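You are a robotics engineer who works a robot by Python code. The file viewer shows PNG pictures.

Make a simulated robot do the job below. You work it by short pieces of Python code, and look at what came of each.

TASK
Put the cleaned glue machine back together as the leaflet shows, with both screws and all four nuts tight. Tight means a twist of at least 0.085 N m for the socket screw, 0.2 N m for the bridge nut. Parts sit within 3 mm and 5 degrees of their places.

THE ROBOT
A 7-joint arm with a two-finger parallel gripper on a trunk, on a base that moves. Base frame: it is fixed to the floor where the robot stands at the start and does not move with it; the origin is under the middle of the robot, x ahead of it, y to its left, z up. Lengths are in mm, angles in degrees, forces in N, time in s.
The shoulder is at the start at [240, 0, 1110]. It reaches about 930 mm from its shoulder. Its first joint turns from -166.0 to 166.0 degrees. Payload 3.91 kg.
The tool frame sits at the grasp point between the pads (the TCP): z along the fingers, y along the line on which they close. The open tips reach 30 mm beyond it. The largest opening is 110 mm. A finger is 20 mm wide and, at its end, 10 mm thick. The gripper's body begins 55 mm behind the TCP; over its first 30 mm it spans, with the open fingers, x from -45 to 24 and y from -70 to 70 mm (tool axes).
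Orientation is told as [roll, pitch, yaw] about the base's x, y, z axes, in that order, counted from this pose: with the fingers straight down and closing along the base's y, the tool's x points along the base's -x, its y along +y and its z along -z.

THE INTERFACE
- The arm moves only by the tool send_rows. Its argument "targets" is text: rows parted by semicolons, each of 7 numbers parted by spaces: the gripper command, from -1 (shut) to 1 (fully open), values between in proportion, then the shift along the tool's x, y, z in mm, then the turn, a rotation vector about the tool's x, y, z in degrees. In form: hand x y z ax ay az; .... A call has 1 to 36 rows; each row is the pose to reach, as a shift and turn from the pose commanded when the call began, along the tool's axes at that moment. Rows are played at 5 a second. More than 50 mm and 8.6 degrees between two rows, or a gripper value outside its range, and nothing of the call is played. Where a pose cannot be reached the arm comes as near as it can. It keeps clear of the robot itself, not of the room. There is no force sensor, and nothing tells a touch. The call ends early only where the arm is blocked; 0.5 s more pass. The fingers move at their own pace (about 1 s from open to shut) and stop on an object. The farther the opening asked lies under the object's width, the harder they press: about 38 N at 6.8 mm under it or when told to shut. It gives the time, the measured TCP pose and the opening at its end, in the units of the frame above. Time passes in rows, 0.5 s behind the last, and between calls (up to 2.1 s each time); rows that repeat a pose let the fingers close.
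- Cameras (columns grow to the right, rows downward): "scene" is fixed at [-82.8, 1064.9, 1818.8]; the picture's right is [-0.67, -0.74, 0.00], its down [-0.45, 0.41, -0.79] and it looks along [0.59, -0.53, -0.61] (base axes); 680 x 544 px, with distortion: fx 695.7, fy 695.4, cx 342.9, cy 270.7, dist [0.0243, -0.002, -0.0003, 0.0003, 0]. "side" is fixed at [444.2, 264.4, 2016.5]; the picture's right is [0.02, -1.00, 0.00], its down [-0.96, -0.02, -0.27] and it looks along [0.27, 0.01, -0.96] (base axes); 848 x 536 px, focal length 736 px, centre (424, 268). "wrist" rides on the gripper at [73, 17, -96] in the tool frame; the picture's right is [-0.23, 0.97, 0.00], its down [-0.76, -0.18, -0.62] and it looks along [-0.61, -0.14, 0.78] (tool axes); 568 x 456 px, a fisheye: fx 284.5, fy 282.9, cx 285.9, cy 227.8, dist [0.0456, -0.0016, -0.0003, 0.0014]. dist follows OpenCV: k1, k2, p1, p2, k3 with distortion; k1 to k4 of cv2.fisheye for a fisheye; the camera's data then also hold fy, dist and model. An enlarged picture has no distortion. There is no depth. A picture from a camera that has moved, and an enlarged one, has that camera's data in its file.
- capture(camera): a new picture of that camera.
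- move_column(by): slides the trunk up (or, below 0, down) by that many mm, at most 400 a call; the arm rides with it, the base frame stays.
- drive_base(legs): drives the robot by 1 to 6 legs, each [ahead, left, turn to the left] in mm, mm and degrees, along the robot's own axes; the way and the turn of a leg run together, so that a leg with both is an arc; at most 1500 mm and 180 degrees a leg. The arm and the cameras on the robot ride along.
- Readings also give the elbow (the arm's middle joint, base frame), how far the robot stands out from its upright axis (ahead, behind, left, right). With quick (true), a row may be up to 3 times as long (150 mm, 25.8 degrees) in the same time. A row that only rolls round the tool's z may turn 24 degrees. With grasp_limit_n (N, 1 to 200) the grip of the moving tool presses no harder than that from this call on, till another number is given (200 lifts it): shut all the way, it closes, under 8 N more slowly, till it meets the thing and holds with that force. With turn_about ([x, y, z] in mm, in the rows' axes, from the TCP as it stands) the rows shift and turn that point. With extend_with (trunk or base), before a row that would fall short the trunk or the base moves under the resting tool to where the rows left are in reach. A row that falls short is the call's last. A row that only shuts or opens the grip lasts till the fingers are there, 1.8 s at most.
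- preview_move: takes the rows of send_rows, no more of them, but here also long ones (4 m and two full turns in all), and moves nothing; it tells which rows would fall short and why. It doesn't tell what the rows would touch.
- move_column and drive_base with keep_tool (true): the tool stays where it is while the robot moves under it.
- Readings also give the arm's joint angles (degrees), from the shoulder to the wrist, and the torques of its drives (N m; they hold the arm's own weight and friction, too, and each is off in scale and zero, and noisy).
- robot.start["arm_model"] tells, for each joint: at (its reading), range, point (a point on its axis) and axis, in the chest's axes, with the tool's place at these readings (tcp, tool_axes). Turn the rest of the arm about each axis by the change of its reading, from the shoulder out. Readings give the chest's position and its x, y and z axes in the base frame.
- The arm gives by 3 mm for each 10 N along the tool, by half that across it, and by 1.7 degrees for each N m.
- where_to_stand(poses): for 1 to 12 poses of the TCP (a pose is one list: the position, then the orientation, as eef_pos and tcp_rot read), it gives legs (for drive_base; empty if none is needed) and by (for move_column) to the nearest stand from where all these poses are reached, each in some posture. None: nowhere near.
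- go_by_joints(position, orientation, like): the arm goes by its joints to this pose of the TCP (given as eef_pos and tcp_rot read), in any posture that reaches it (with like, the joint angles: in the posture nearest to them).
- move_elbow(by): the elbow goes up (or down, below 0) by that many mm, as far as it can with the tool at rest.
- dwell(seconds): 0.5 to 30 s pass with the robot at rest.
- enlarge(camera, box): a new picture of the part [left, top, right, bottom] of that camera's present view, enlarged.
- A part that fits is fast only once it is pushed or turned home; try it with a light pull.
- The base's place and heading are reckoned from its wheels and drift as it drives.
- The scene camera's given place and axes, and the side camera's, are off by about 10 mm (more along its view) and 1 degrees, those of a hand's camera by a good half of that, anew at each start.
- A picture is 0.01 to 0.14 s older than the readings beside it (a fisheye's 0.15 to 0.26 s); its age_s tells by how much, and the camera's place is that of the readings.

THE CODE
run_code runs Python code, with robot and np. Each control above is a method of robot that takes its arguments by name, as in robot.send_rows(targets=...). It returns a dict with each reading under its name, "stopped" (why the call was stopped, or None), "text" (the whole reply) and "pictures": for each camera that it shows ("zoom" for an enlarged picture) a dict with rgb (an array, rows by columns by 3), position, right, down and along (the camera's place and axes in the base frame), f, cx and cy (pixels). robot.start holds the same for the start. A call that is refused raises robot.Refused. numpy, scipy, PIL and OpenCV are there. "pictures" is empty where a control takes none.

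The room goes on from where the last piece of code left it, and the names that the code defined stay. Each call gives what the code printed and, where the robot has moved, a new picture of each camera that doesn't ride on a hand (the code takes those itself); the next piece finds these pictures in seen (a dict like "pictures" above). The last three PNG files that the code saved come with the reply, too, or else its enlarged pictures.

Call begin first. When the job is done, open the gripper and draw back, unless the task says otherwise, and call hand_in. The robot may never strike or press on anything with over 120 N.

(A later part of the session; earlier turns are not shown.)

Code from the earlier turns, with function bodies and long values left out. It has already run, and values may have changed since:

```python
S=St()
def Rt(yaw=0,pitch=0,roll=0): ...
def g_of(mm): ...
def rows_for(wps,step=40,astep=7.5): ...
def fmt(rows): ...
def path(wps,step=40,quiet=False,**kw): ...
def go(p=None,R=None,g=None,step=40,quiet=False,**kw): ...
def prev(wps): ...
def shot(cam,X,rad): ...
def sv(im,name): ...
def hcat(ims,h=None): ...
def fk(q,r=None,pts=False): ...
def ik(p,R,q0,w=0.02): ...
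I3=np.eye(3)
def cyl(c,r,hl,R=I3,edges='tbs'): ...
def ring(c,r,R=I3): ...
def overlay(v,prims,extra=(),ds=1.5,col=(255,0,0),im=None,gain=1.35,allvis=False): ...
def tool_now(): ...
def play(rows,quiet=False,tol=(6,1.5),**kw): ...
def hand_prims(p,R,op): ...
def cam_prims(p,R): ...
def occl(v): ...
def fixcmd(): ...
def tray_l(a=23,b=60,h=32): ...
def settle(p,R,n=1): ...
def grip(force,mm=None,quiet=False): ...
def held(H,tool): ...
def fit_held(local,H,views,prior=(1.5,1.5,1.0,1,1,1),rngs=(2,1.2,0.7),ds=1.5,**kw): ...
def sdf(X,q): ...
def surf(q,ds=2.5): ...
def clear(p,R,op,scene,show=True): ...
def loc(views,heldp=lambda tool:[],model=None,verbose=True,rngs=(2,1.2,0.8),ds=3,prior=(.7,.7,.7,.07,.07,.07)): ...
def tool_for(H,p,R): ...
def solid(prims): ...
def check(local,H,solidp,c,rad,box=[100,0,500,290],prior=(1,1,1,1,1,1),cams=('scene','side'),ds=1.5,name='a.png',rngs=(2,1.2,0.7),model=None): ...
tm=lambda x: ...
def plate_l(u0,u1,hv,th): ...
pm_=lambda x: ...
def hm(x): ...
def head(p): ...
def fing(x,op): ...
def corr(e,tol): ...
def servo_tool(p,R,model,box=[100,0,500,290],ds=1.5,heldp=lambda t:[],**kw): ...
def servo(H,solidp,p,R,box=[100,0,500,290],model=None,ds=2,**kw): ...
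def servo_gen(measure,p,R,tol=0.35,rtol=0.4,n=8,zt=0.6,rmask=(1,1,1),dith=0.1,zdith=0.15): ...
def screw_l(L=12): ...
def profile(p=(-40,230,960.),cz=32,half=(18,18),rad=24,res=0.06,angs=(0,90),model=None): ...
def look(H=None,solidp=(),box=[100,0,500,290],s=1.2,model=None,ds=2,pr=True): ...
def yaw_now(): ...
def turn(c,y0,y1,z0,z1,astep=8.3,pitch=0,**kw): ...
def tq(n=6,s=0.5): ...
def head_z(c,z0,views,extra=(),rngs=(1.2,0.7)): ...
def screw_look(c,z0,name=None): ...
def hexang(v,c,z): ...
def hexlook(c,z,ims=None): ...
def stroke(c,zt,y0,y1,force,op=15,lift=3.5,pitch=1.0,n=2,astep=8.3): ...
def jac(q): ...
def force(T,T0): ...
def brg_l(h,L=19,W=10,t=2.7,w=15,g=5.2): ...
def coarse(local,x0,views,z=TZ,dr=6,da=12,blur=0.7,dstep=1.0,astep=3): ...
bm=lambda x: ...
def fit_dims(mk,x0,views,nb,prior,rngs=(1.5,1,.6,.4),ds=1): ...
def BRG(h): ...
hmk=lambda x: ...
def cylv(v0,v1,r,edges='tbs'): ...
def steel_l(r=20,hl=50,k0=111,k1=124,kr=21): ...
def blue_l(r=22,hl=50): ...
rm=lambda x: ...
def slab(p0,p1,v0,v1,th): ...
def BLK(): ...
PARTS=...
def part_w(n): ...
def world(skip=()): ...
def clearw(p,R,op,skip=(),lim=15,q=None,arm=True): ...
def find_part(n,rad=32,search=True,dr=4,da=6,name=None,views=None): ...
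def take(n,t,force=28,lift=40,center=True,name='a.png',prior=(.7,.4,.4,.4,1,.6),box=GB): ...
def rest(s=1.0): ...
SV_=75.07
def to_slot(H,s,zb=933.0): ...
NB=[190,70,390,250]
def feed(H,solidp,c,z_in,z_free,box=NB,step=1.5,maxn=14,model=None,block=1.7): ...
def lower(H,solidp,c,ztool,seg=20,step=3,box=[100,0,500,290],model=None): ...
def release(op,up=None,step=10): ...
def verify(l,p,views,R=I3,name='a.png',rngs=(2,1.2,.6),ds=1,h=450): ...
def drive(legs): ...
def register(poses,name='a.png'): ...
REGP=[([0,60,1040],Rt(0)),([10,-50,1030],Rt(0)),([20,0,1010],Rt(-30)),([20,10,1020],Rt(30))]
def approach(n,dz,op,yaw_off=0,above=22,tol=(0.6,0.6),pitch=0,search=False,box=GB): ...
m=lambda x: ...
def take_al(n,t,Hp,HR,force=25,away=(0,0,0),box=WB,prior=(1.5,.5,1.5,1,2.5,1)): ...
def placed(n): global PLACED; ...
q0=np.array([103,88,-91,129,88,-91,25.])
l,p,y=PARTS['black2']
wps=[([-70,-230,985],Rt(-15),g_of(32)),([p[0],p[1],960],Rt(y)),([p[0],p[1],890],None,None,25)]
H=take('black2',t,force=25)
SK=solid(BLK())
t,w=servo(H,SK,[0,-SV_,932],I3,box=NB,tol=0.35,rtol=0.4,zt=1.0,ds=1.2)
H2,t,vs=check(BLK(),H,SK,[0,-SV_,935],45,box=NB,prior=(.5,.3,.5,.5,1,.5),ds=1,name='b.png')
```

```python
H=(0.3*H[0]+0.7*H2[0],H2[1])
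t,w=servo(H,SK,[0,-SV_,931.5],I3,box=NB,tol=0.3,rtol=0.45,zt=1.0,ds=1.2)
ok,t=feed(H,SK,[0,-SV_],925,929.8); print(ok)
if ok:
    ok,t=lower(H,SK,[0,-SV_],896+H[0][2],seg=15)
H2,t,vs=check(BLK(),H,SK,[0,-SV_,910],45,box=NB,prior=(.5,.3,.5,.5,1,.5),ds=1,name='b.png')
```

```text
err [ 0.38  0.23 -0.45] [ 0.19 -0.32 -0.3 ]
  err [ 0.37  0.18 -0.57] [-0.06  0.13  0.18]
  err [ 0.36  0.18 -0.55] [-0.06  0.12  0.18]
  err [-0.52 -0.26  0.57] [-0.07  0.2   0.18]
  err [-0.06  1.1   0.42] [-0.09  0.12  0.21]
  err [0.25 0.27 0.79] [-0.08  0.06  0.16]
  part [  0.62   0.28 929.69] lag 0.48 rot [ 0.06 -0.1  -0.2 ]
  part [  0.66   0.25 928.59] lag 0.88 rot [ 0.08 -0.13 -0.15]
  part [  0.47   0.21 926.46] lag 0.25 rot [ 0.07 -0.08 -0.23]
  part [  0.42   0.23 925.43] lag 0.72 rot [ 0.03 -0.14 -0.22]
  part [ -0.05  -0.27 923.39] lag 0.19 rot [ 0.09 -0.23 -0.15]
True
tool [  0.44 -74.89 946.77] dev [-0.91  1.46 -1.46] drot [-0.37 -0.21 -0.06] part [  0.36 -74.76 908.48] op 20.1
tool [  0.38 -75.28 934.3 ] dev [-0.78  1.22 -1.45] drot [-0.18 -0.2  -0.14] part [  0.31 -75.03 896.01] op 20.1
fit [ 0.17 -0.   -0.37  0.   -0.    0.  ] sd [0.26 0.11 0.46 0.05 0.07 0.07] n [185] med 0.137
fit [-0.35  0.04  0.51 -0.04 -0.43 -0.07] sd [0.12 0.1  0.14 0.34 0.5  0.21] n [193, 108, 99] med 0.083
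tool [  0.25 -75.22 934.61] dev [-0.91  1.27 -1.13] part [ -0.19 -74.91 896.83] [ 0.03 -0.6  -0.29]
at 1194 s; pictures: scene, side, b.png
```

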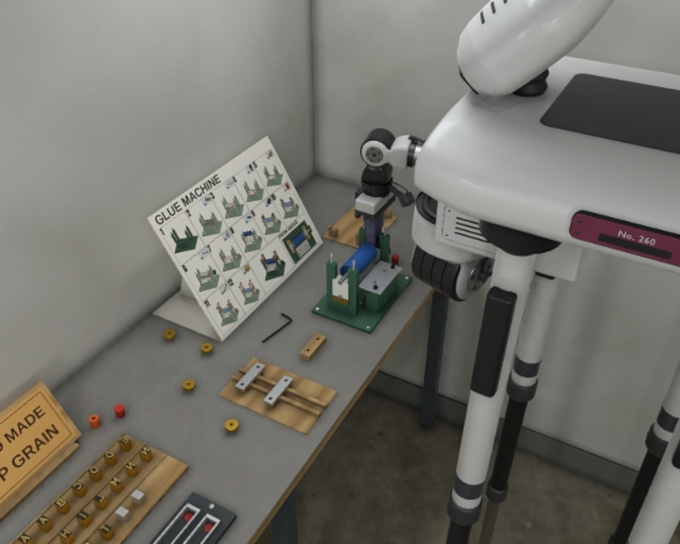

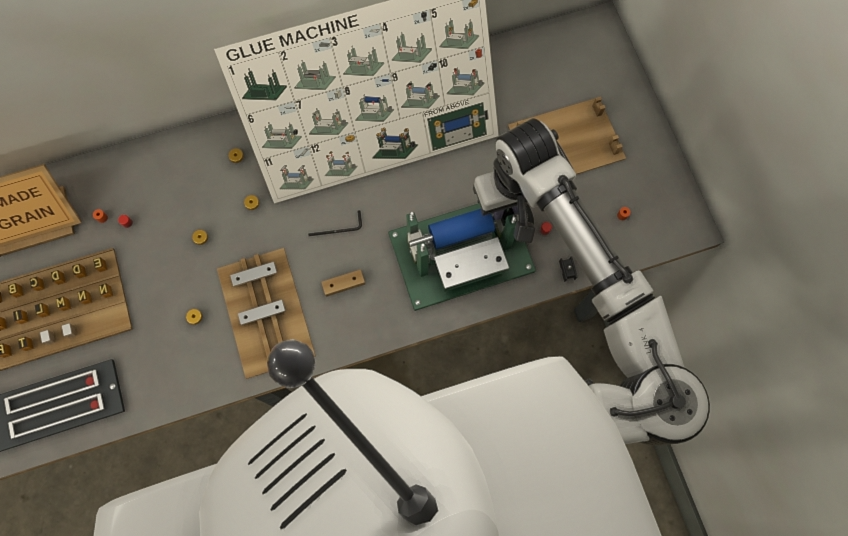

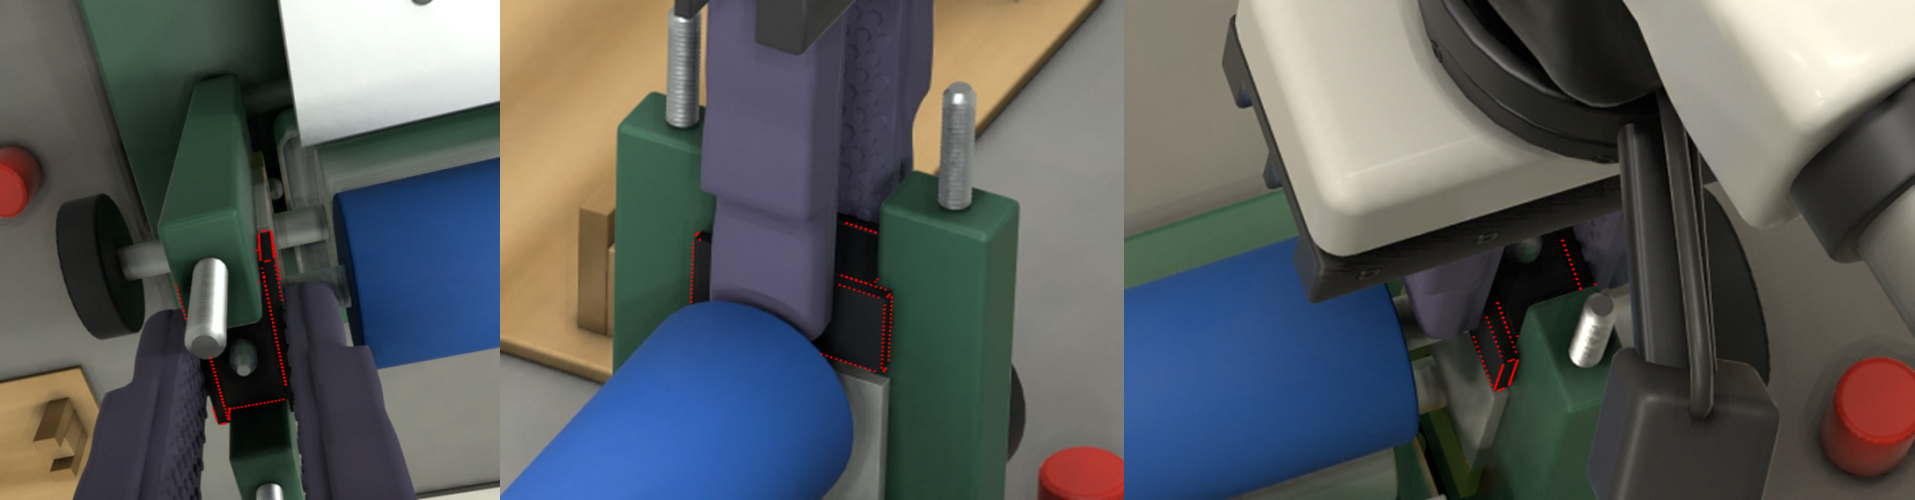

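```python
H=H2
for d in (2.5,1.8):
    go(S.p+[0,0,-d],step=1.2,quiet=True); t,w=look(H,SK,box=NB,ds=1.2); print(S.last['joint torques'])
path([(None,None,g_of(24.3)),(None,)],quiet=True); rest(0.8); print(S.last['opening'])
path([(S.p+[0,0,18],None,None,2),([S.p[0],S.p[1],1005],None,None,20)],quiet=True)
t,w=look(box=NB,ds=1.2); vs=[w,shot('scene',[0,-SV_,905],45),shot('side',[0,-SV_,905],45)]
for q in vs: q.tool=t
x=verify(BLK(),[0,-SV_,893.4],vs)
```

```text
tool [  0.39 -75.39 931.73] dev [-0.77  1.11 -1.51] drot [-0.15 -0.07 -0.05] part [ -0.12 -75.07 893.96] op 20.1
[0.14, 13.57, 7.89, 0.88, -0.02, -0.19, 0.03]
tool [  0.4  -75.37 931.19] dev [-0.77  1.13 -0.26] drot [-0.2   0.01 -0.05] part [ -0.17 -75.08 893.41] op 20.1
[0.42, 12.95, 6.24, 0.7, 0.05, -0.19, 0.01]
23.8
tool [  -0.12  -74.46 1002.77] dev [-1.28  2.04 -2.23] drot [-0.21 -0.08 -0.04] op 23.8
fit [-0.49  0.25  0.3  -0.16  0.65 -0.42] sd [0.12 0.07 0.09 0.28 0.39 0.15] n [329, 241, 245] med 0.083
at 1203 s; pictures: scene, side, a.png
```

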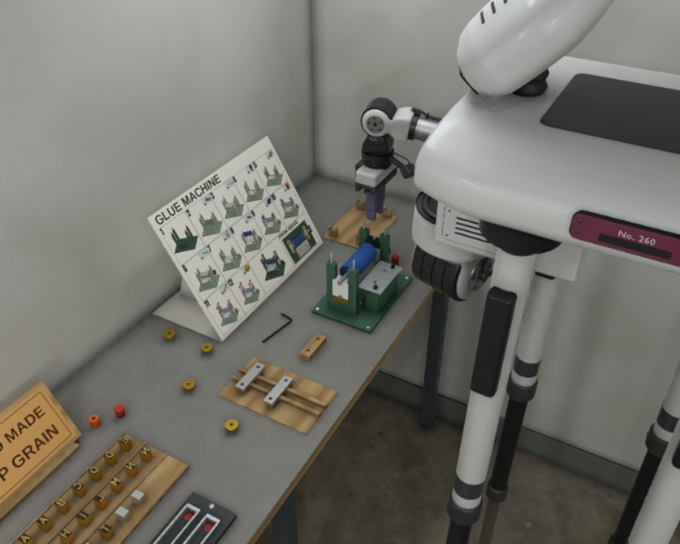

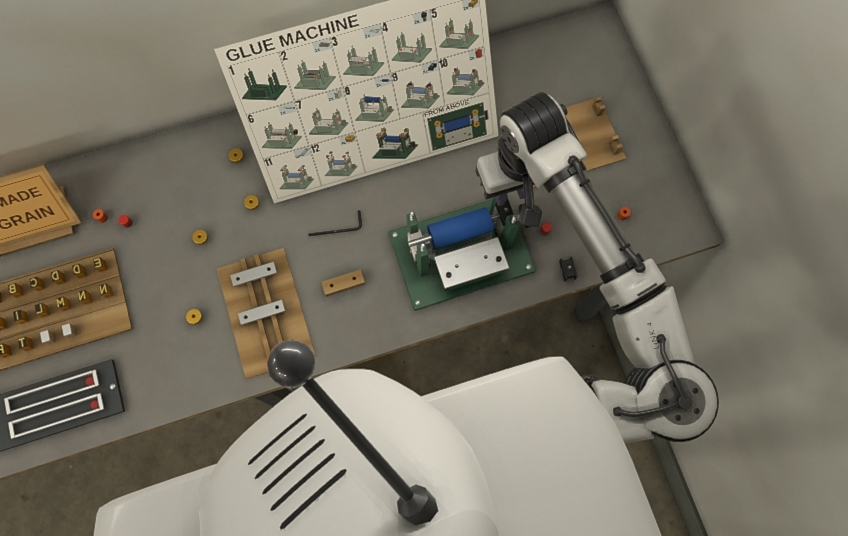

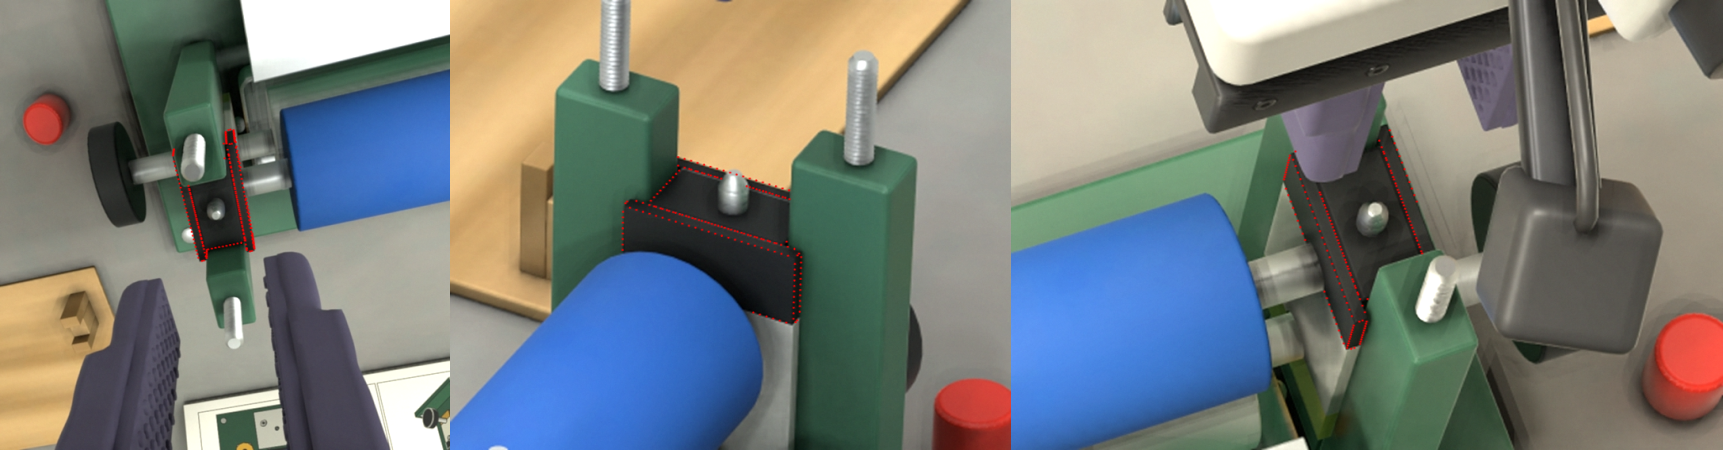

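```python
PARTS['black2'][1]=np.array([0,-SV_,893.4])+x[:3]; PARTS['black2'][2]=0; placed('black2')
path([([20,-60,1045],Rt(0),g_of(32)),([85,20,1045],)])
drive([[-85,0,0]])
register(REGP)
```

```text
t1205 cmd [  85.   20. 1045.] dev [-2.44  1.25 -0.13] drot [-0.1  -0.1   0.12] open 32.0 q [ 88  96 -78 116 101 -98  29] elb [-247. -120. 1196.]
stopped None shoulder [-379.63  237.51 1147.41] tcp [  -5.24   23.16 1044.87] [173.8, 223.2, 19.1] [663.0, 340.0, 340.0, 424.0]
 reg [ 0.95  0.04 -0.29] [0.   0.04 0.11]
 reg [ 0.9   0.4  -0.49] [-0.09  0.01 -0.04]
 reg [ 0.48 -0.19 -0.53] [-0.01  0.01  0.12]
 reg [ 1.46 -0.28 -0.42] [-0.02  0.06 -0.01]
odometry fix 0.0474257295898881 [ 0.95 -0.02 -0.43] cmd fix [0.05 0.08 0.25] [array([ 0.39, -0.03, -0.61]), array([-0.08,  0.5 ,  0.27]), array([-0.94, -0.27,  0.49]), array([ 0.63, -0.2 , -0.15])]
at 1218 s; pictures: scene, side, a.png
```

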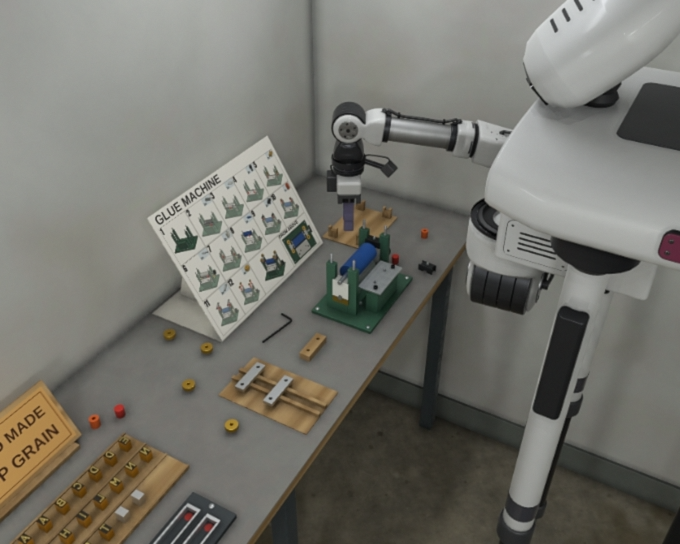

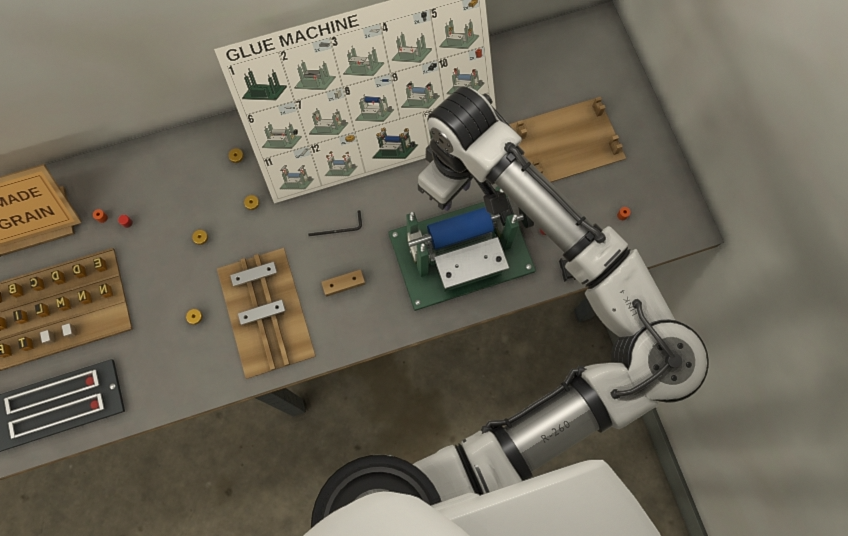

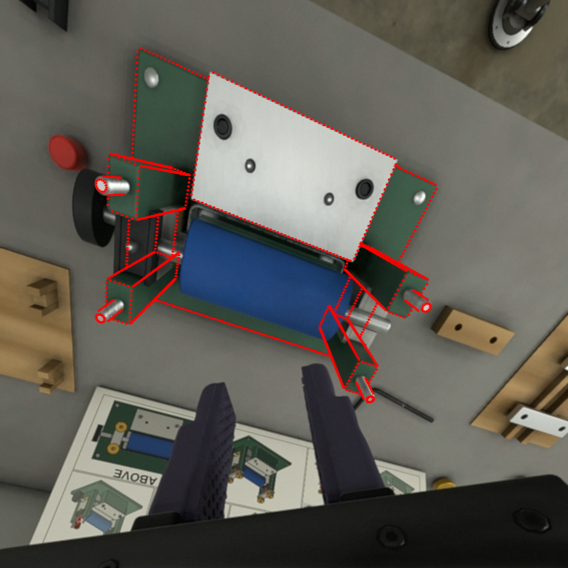

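```python
l,p,y=PARTS['black1']
wps=[([-20,-100,1010],Rt(0),g_of(32)),([p[0],p[1],1000],Rt(y)),([p[0],p[1],900],None,None,25)]
txt=robot.preview_move(targets=fmt(rows_for(wps+[(p+[0,0,39.5],)],step=150,astep=25)))['text']; print(txt)
if 'every row' in txt:
    path(wps)
    t,w=approach('black1',39.5,32)
    sv(overlay(w,part_w('black1'),ds=1,gain=2.0),'a.png')
```

```text
every row is in reach
t1221 cmd [-101.1 -163.1  900. ] dev [-1.38  1.02 -0.16] drot [ 0.28 -0.14  0.07] open 32.0 q [109  84 -92 106  84 -90   5] elb [-458. -113. 1107.]
clear {'tipA/table': 9.0, 'tipB/table': 9.0} [108  80 -97 104  78 -85   4]
fit [-100.44 -163.59   -7.23] sd [0.1  0.04 0.18] n [426] med 0.105
  err [ 1.06 -0.14  0.89] [-0.2   0.18  0.01]
  err [ 0.33  0.6  -0.25] [ 0.05 -0.29 -0.09]
at 1227 s; pictures: scene, side, a.png
```

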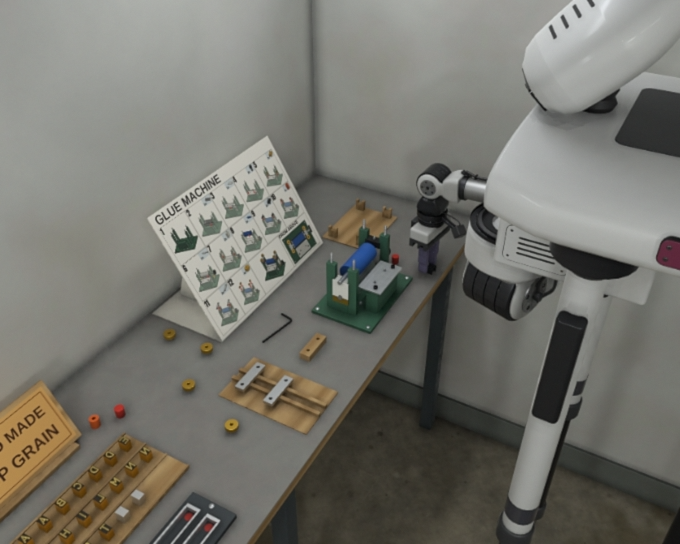

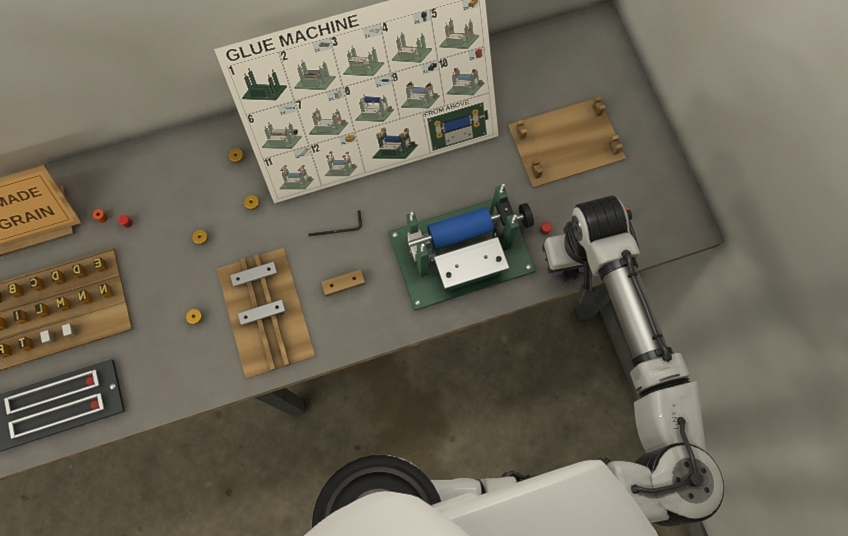

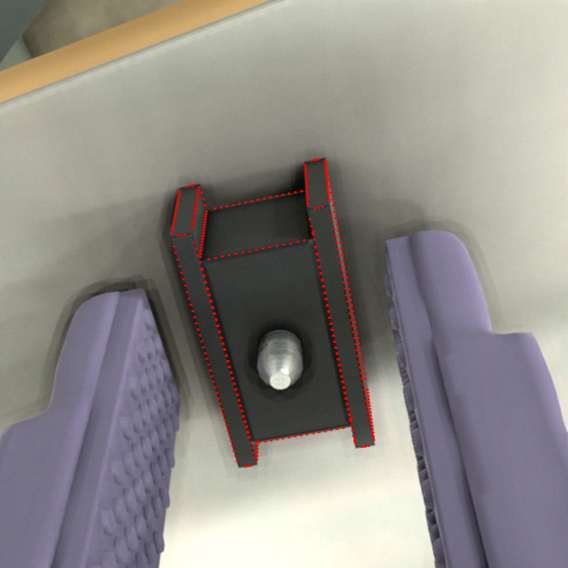

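```python
H=take('black1',t,force=25)
path([([S.p[0],S.p[1],960],),([-70,-150,1015],)],quiet=True)
pt,Rp=to_slot(H,+1)
t,w=servo(H,SK,[0,SV_,932.5],I3,box=NB,tol=0.6,rtol=0.5,zt=1.0,ds=1.2)
H2,t,vs=check(BLK(),H,SK,[0,SV_,935],45,box=NB,prior=(.6,.3,.6,.5,1,.5),ds=1,name='b.png')
print(H[0],H2[0])
```

```text
opening 19.9
fit [ 0.01  0.11  0.12 -0.07 -0.11 -0.04] sd [0.19 0.09 0.29 0.31 0.5  0.21] n [380] med 0.092
H [-0.44  0.   39.74] -> [-0.45  0.11 39.62] part rot [-0.04 -0.06 -7.37]
t1238 cmd [ -0.19  74.97 980.62] dev [-1.22 -1.43 -0.58] drot [0.12 0.11 0.03] open 19.9 q [ 84  90 -85 121  93 -94  37] elb [-304. -118. 1163.]
  err [ 1.08  0.95 -8.31] [-0.16 -0.17  0.06]
  err [-0.61 -0.94  0.53] [0.27 0.07 0.1 ]
  err [ 0.07  0.81 -0.51] [-0.16 -0.13  0.06]
  err [ 0.3  -0.07 -0.16] [0.02 0.55 0.08]
fit [ 0.09  0.05  0.12 -0.02 -0.02  0.01] sd [0.23 0.11 0.39 0.05 0.06 0.06] n [173] med 0.085
fit [-0.99  0.11  1.25 -0.21  0.9   0.14] sd [0.11 0.1  0.14 0.34 0.44 0.2 ] n [305, 194, 22] med 0.1
tool [ -0.37  74.91 971.69] dev [-0.52 -0.44 -0.68] part [ -0.76  75.14 933.31] [-0.17  0.28  0.08]
[-0.45  0.11 39.62] [ 0.55  0.22 38.38]
at 1244 s; pictures: scene, side, a.png, b.png
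```

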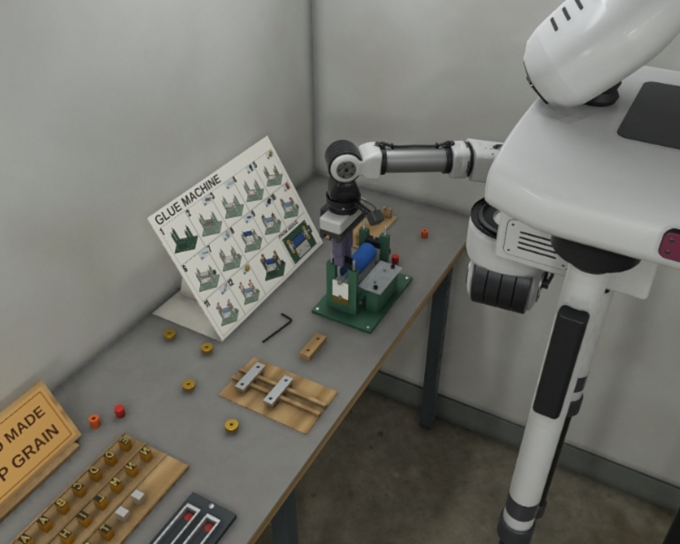

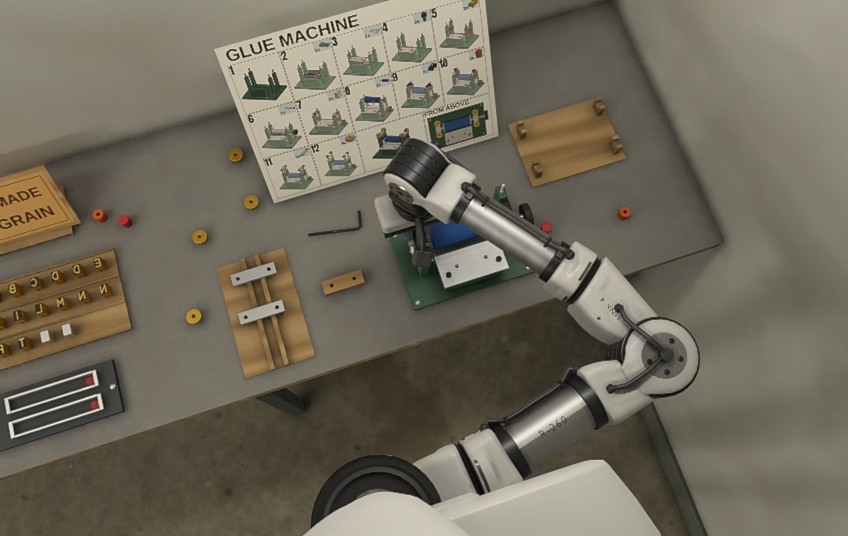

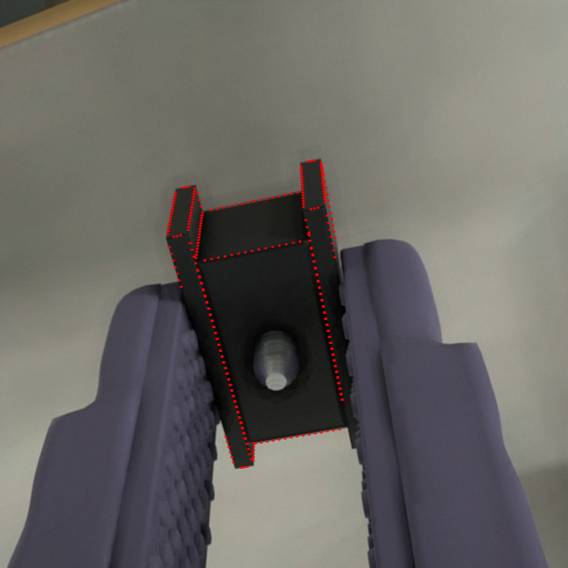

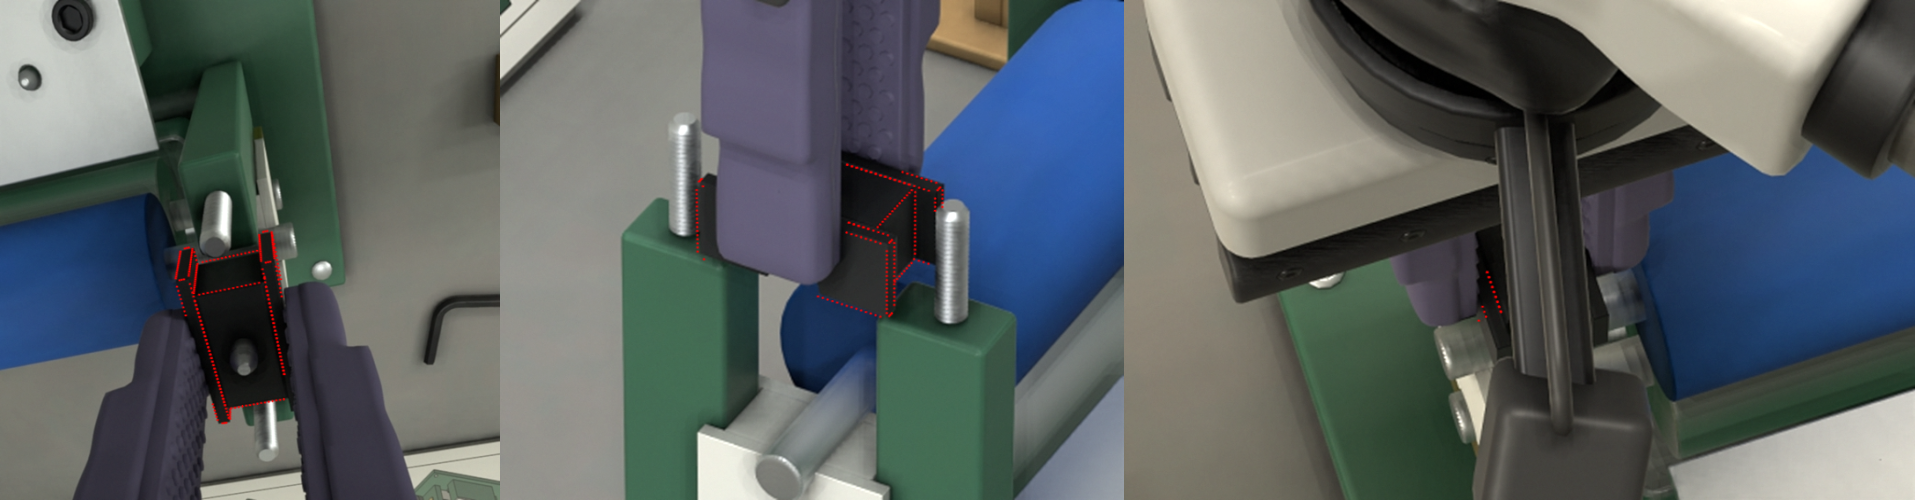

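```python
H=(0.2*H[0]+0.8*H2[0],H2[1])
t,w=servo(H,SK,[0,SV_,931.5],I3,box=NB,tol=0.3,rtol=0.45,zt=1.0,ds=1.2)
ok,t=feed(H,SK,[0,SV_],925,929.8); print(ok)
if ok:
    ok,t=lower(H,SK,[0,SV_],896+H[0][2],seg=15)
H2,t,vs=check(BLK(),H,SK,[0,SV_,910],45,box=NB,prior=(.5,.3,.5,.5,1,.5),ds=1,name='b.png')
```

```text
err [ 1.15 -0.13 -2.23] [ 0.23 -0.35 -0.06]
  err [-0.11  0.17 -0.02] [ 0.26 -0.34 -0.06]
  part [  0.15  -0.21 929.07] lag -0.96 rot [-0.25  0.35  0.04]
  part [ -0.35   0.36 927.21] lag -1.33 rot [0.33 0.14 0.07]
  part [ -0.3    0.36 927.1 ] lag 0.07 rot [0.33 0.14 0.07]
  part [ -0.25   0.35 925.77] lag 0.24 rot [0.37 0.15 0.07]
  part [ -0.09   0.24 924.34] lag 0.31 rot [0.45 0.18 0.06]
True
tool [  0.25  74.93 948.34] dev [-0.67 -0.08  0.7 ] drot [ 0.36 -0.16 -0.16] part [  0.2   75.55 909.72] op 19.9
tool [ -0.17  74.9  933.87] dev [-0.99  0.12 -0.06] drot [ 0.31 -0.18 -0.15] part [ -0.2   75.48 895.24] op 19.9
fit [ 0.1  -0.   -0.66 -0.01 -0.01 -0.  ] sd [0.23 0.09 0.4  0.05 0.06 0.06] n [195] med 0.144
fit [-0.44 -0.03  0.49 -0.   -0.16  0.11] sd [0.14 0.1  0.15 0.35 0.55 0.24] n [183, 110, 30] med 0.123
tool [  0.25  74.62 933.12] dev [-0.57 -0.15 -0.8 ] part [ -0.25  75.2  894.98] [ 0.43 -0.07  0.19]
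at 1261 s; pictures: scene, side, b.png
```

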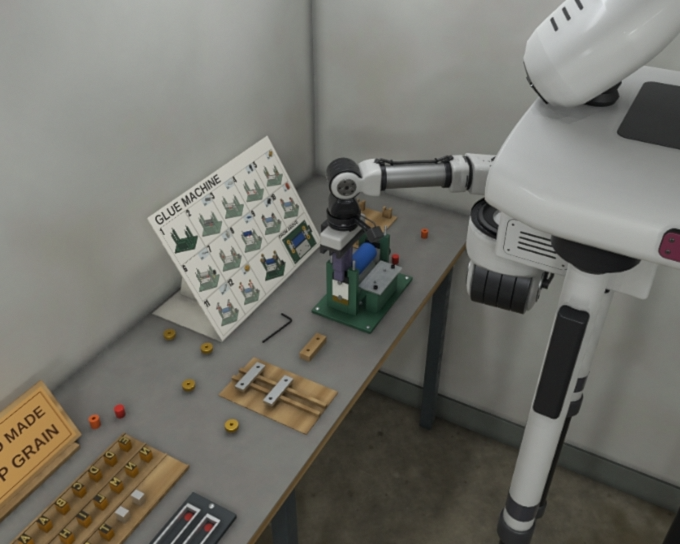

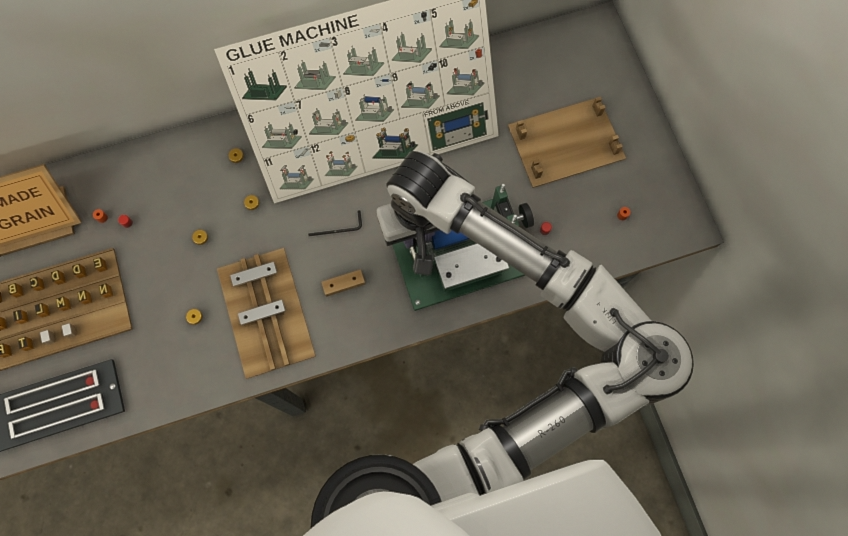

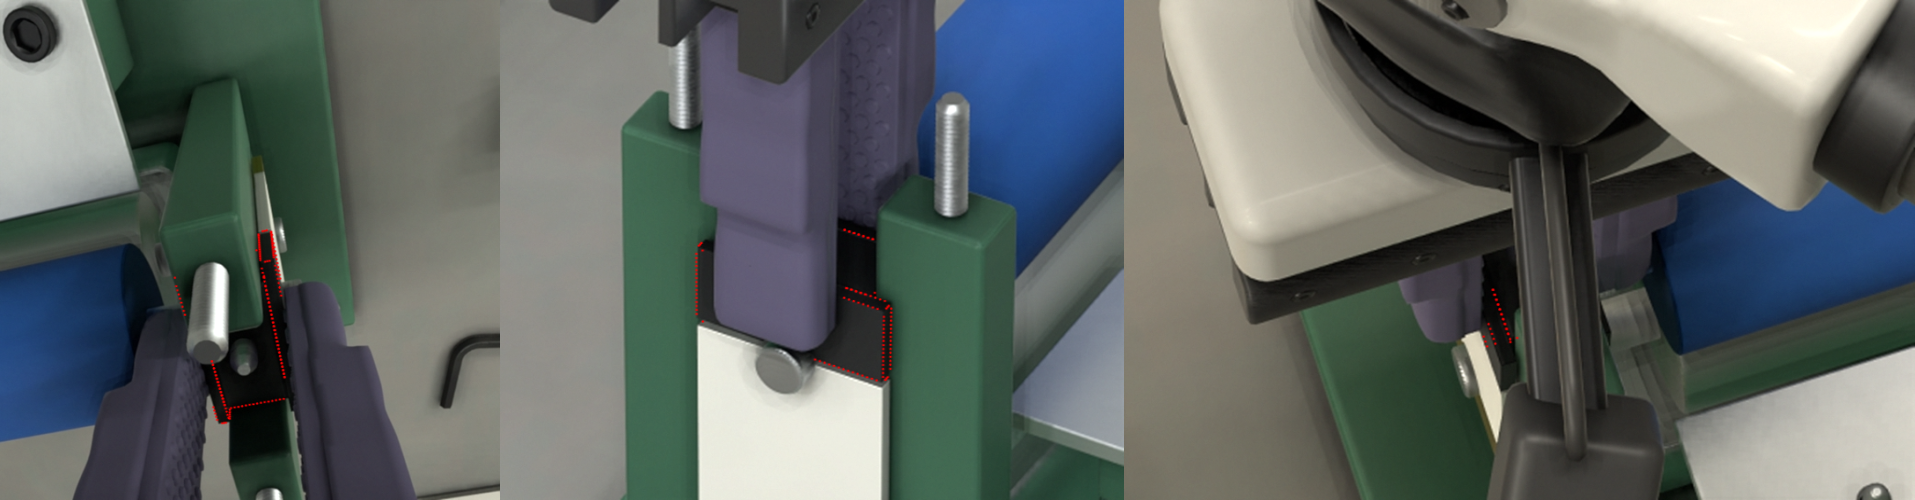

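```python
H=H2
for d in (1.5,1.3):
    go(S.p+[0,0,-d],step=1.2,quiet=True); t,w=look(H,SK,box=NB,ds=1.2); print(S.last['joint torques'])
path([(None,None,g_of(24.3)),(None,)],quiet=True); rest(0.8); print(S.last['opening'])
path([(S.p+[0,0,18],None,None,2),([S.p[0],S.p[1],1005],None,None,20)],quiet=True)
t,w=look(box=NB,ds=1.2); vs=[w,shot('scene',[0,SV_,905],45),shot('side',[0,SV_,905],45)]
for q in vs: q.tool=t
x=verify(BLK(),[0,SV_,893.4],vs)
PARTS['black1'][1]=np.array([0,SV_,893.4])+x[:3]; PARTS['black1'][2]=0; placed('black1')
l,p,y=PARTS['sprR']
path([([0,-100,1015],Rt(0),g_of(32)),([p[0],p[1],1000],),([p[0],p[1],880],None,None,25)])
rest(1.2)
vs=[shot('wrist',p+[0,0,10],25),shot('scene',p+[0,0,10],25),shot('side',p+[0,0,10],25)]
vs[0].pose()
for q in vs: q.tool=vs[0].tool
find_part('sprR',views=vs[:1],dr=6)
sv(hcat([overlay(q,part_w('sprR'),ds=1.5,gain=1.5) for q in vs],500),'b.png')
```

```text
tool [ -0.05  74.58 932.09] dev [-0.87 -0.19 -0.33] drot [ 0.36  0.02 -0.16] part [ -0.66  75.17 893.95] op 19.9
[-0.1, 13.6, 7.56, 1.09, 0.14, -0.16, -0.02]
tool [ -0.07  74.36 931.94] dev [-0.89 -0.41  0.82] drot [ 0.4  -0.12 -0.19] part [ -0.58  74.97 893.8 ] op 19.9
[0.95, 12.61, 5.74, 1.27, 0.23, -0.73, 0.01]
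23.9
tool [   0.06   75.1  1005.82] dev [-0.76  0.33  0.82] drot [ 0.02  0.22 -0.24] op 23.9
fit [-0.37 -0.57  0.59 -0.48  0.26 -0.12] sd [0.12 0.09 0.09 0.35 0.39 0.18] n [333, 273, 7] med 0.077
t1275 cmd [ -38. -291.  880.] dev [-0.95 -1.53 -1.66] drot [ 0.4  -0.   -0.03] open 32.0 q [ 92  83 -90  69  84 -88 -23] elb [-356. -124. 1103.]
fit [ -36.53 -291.56   -6.  ] sd [0.11 0.08 5.  ] n [123] med 0.057
at 1276 s; pictures: scene, side, a.png, b.png
```

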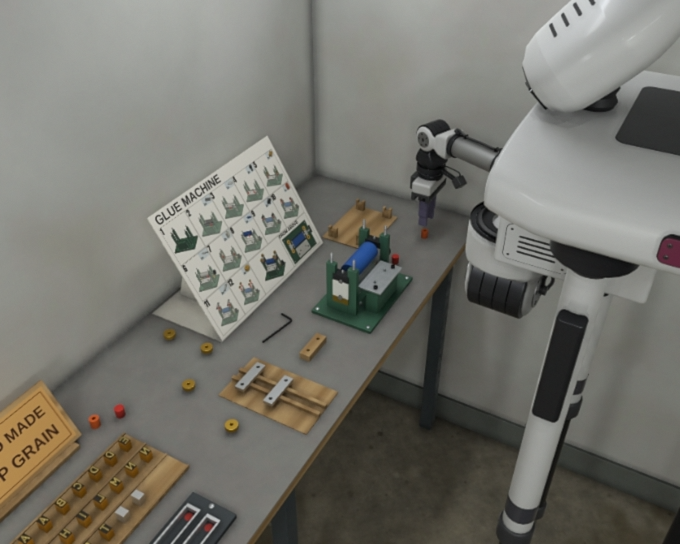

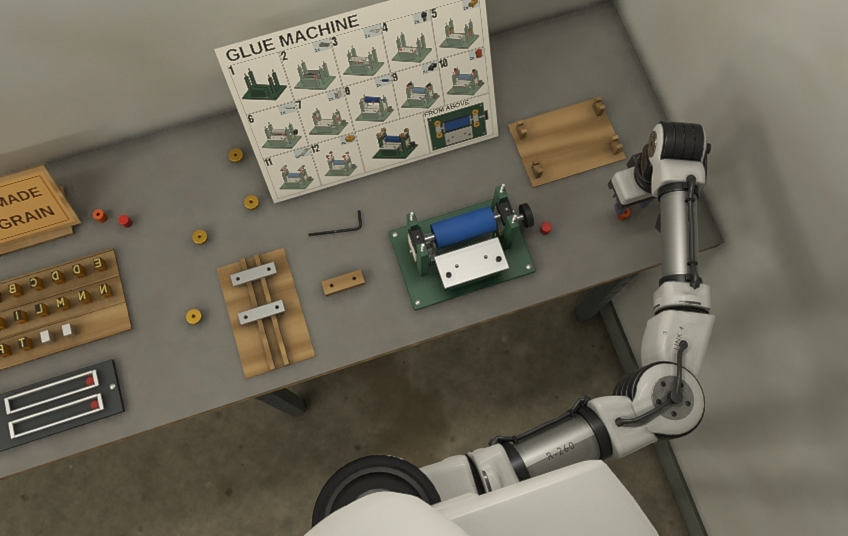

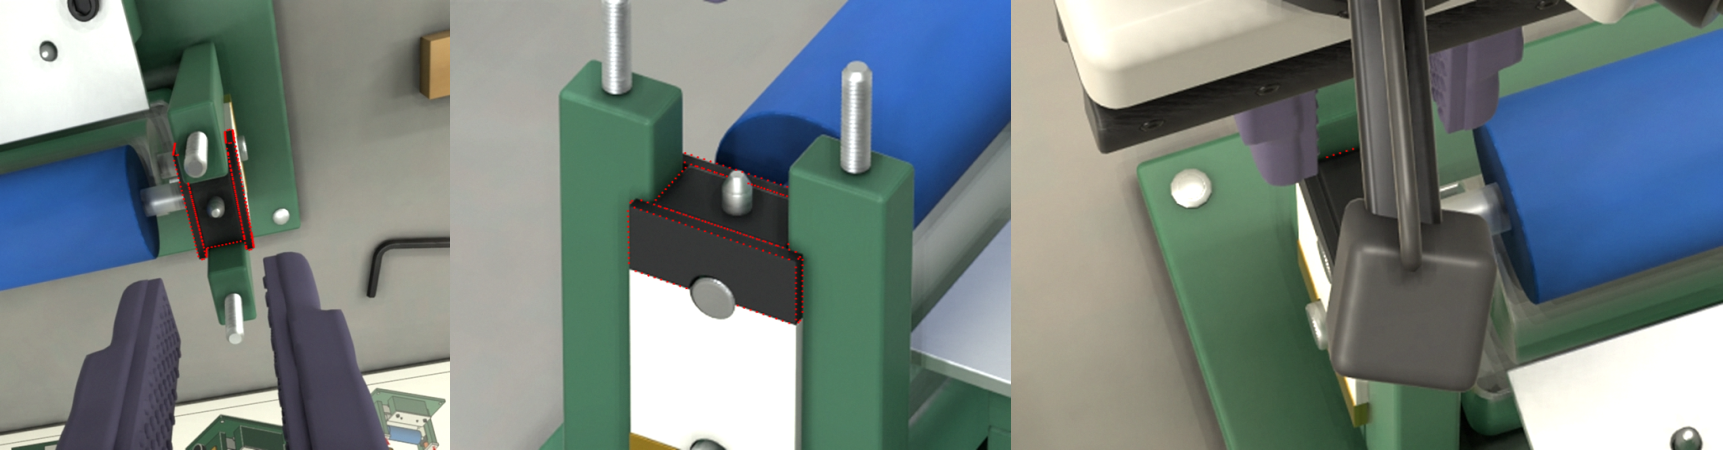

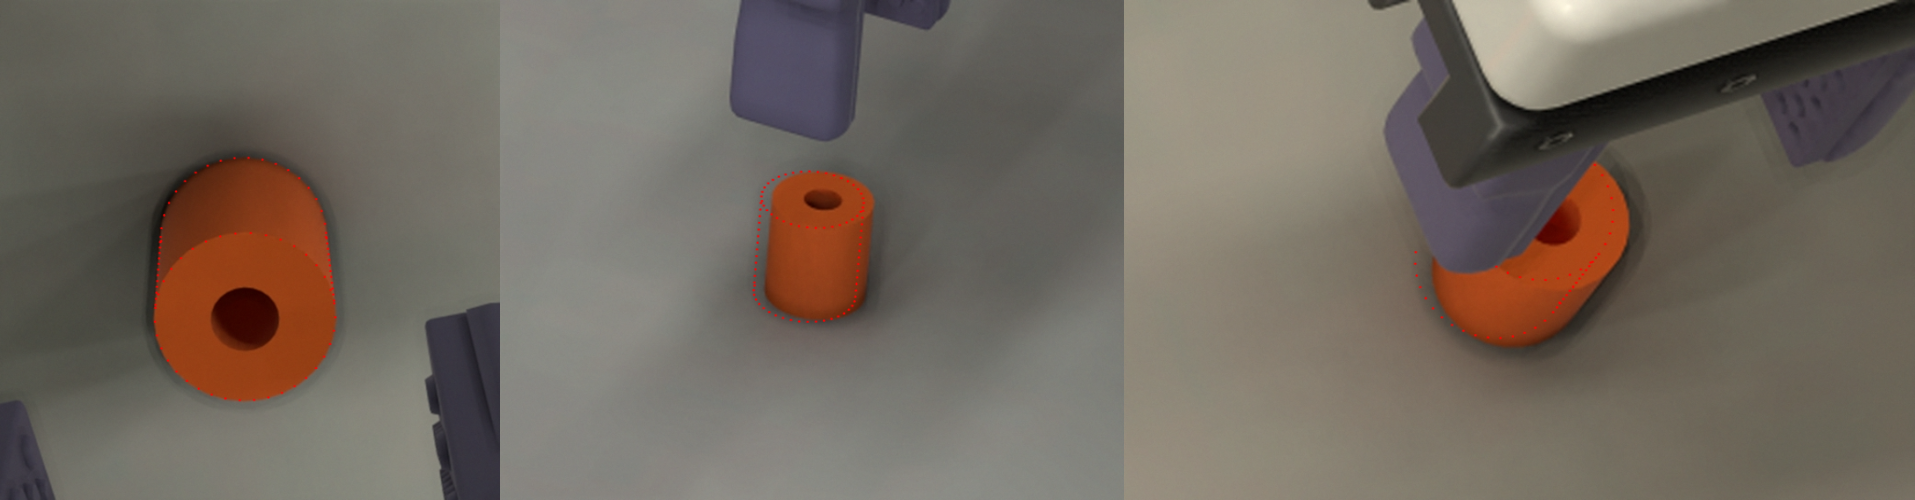

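```python
SPR=[cyl([0,0,10],9,10),ring([0,0,20],3.4)]
for n in ('sprR','sprL'): PARTS[n][0]=SPR; PARTS[n][2]=0
t,w=approach('sprR',40,30)
PARTS['sprR'][2]=0
H=take('sprR',t,force=20,prior=(.5,.3,.4,.4,1,.01))
SS=solid(SPR[:1])
pt,Rp=to_slot(H,-1,zb=925)
t,w=servo(H,SS,[0,-SV_,924],I3,box=NB,tol=0.6,rtol=0.6,zt=1.0,ds=1.2,rmask=(1,1,0))
H2,t,vs=check(SPR,H,SS,[0,-SV_,925],35,box=NB,prior=(.6,.3,.6,.5,1,.01),ds=1,name='b.png')
print(H[0],H2[0])
```

```text
clear {'tipA/table': 9.5, 'tipB/table': 9.5} [ 91  80 -92  67  81 -84 -23]
fit [ -36.47 -291.96    0.  ] sd [0.1  0.07 5.  ] n [144] med 0.036
  err [0.78 0.93 0.69] [-0.02  0.2  -0.06]
  err [-0.49  0.29 -0.12] [ 0.02  0.21 -0.03]
opening 16.0
fit [ 0.   -0.    0.   -0.   -0.49 -0.  ] sd [0.22 0.13 0.34 0.34 0.52 0.01] n [99] med 0.018
H [ 0.63  0.   40.12] -> [ 0.63 -0.   40.12] part rot [-0.22  0.02  0.02]
t1292 cmd [  0.83 -75.06 973.11] dev [-1.08 -0.74 -0.97] drot [ 0.21 -0.08 -0.07] open 16.0 q [ 92  88 -85 105  90 -95  13] elb [-357. -125. 1147.]
  err [ 1.65  0.29 -7.47] [-0.17 -0.09  0.  ]
  err [-0.01  0.52  0.23] [0.2 0.2 0. ]
fit [-1.11 -0.45 -0.7  -0.01 -0.    0.  ] sd [0.26 0.11 0.4  0.05 0.06 0.06] n [158] med 0.125
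fit [-0.92  0.05  1.44 -0.08 -0.34 -0.  ] sd [0.16 0.14 0.24 0.4  0.46 0.01] n [76, 57, 56] med 0.138
tool [  0.93 -75.51 963.82] dev [-1.48 -0.85 -1.83] part [ -0.67 -75.59 925.15] [-0.27 -0.56 -0.05]
[ 0.63 -0.   40.12] [ 1.55  0.05 38.68]
at 1295 s; pictures: scene, side, a.png, b.png
```

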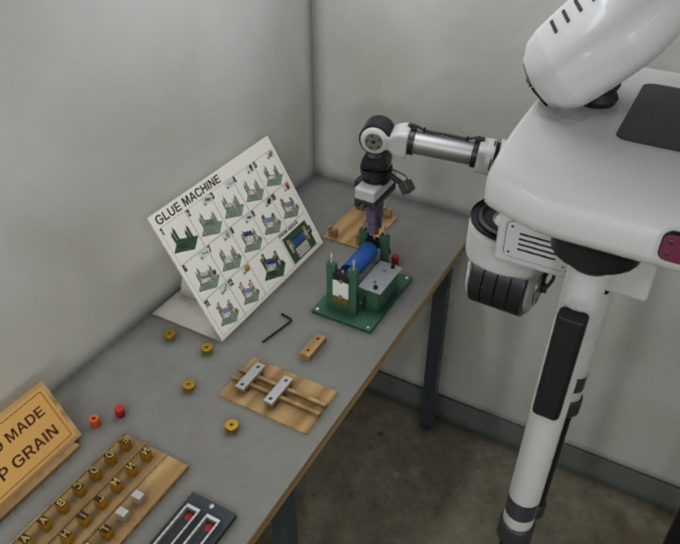

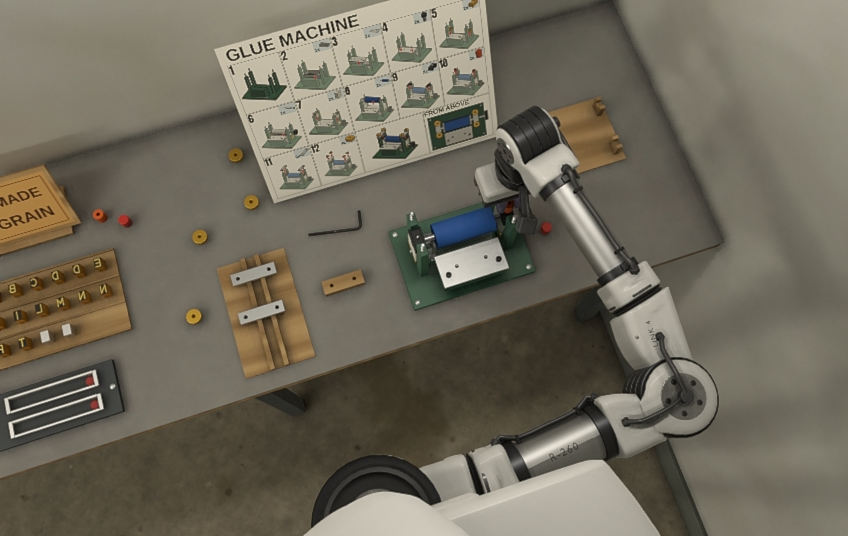

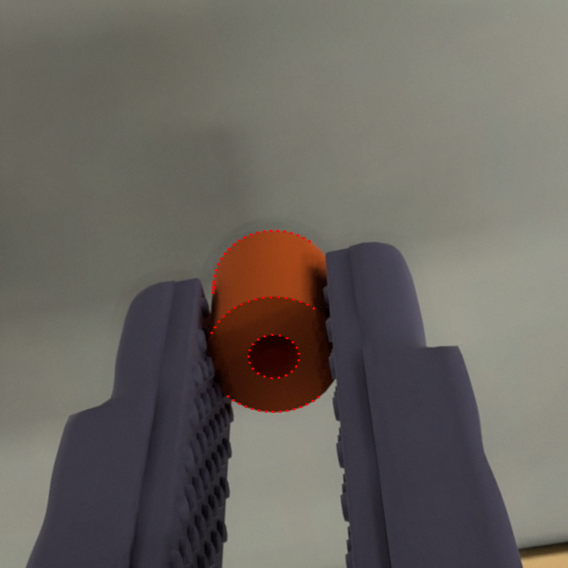

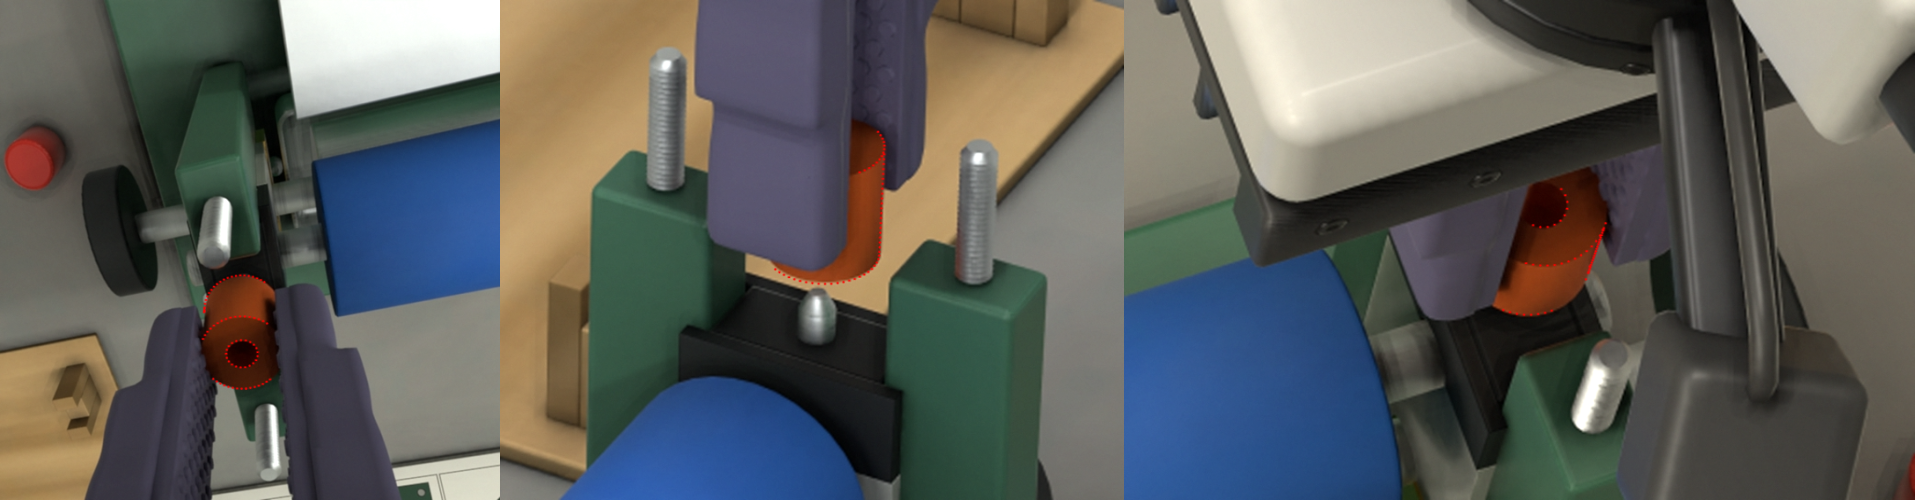

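```python
H=H2; c=[-0.35,-74.9]
t,w=servo(H,SS,[*c,920.5],I3,box=NB,tol=0.4,rtol=0.7,zt=1.0,ds=1.2,rmask=(1,1,0))
ok,t=feed(H,SS,c,911.2,918.5,step=2.0); print(ok)
H2,t,vs=check(SPR,H,SS,[0,-SV_,920],35,box=NB,prior=(.6,.3,.6,.5,1,.01),ds=1,name='b.png')
print(H[0],H2[0])
```

```text
err [ 0.58  0.65 -4.72] [0.28 0.53 0.  ]
  err [-0.35  0.03 -0.51] [-0.09 -0.26  0.  ]
  part [ -0.     0.88 918.79] lag -0.23 rot [ 0.11  0.29 -0.01]
  part [  0.51  -0.   917.58] lag 0.68 rot [ 0.08  0.31 -0.02]
  part [  0.61  -0.07 915.14] lag 0.23 rot [ 0.04  0.25 -0.06]
  part [  0.63  -0.1  913.46] lag 0.55 rot [ 0.09  0.27 -0.01]
  part [  0.67  -0.13 911.14] lag 0.24 rot [ 0.05  0.32 -0.05]
True
fit [-0.4   0.06 -0.42  0.04 -0.   -0.  ] sd [0.23 0.11 0.48 0.05 0.06 0.06] n [157] med 0.095
fit [-0.05  0.04  0.45 -0.06  0.09  0.  ] sd [0.15 0.14 0.21 0.39 0.46 0.01] n [62, 57, 46] med 0.06
tool [  2.4  -75.09 950.02] dev [-0.61 -0.51 -0.89] part [  0.16 -74.94 911.83] [-0.03  0.4  -0.05]
[ 1.55  0.05 38.68] [ 1.61  0.09 38.23]
at 1308 s; pictures: scene, side, b.png
```

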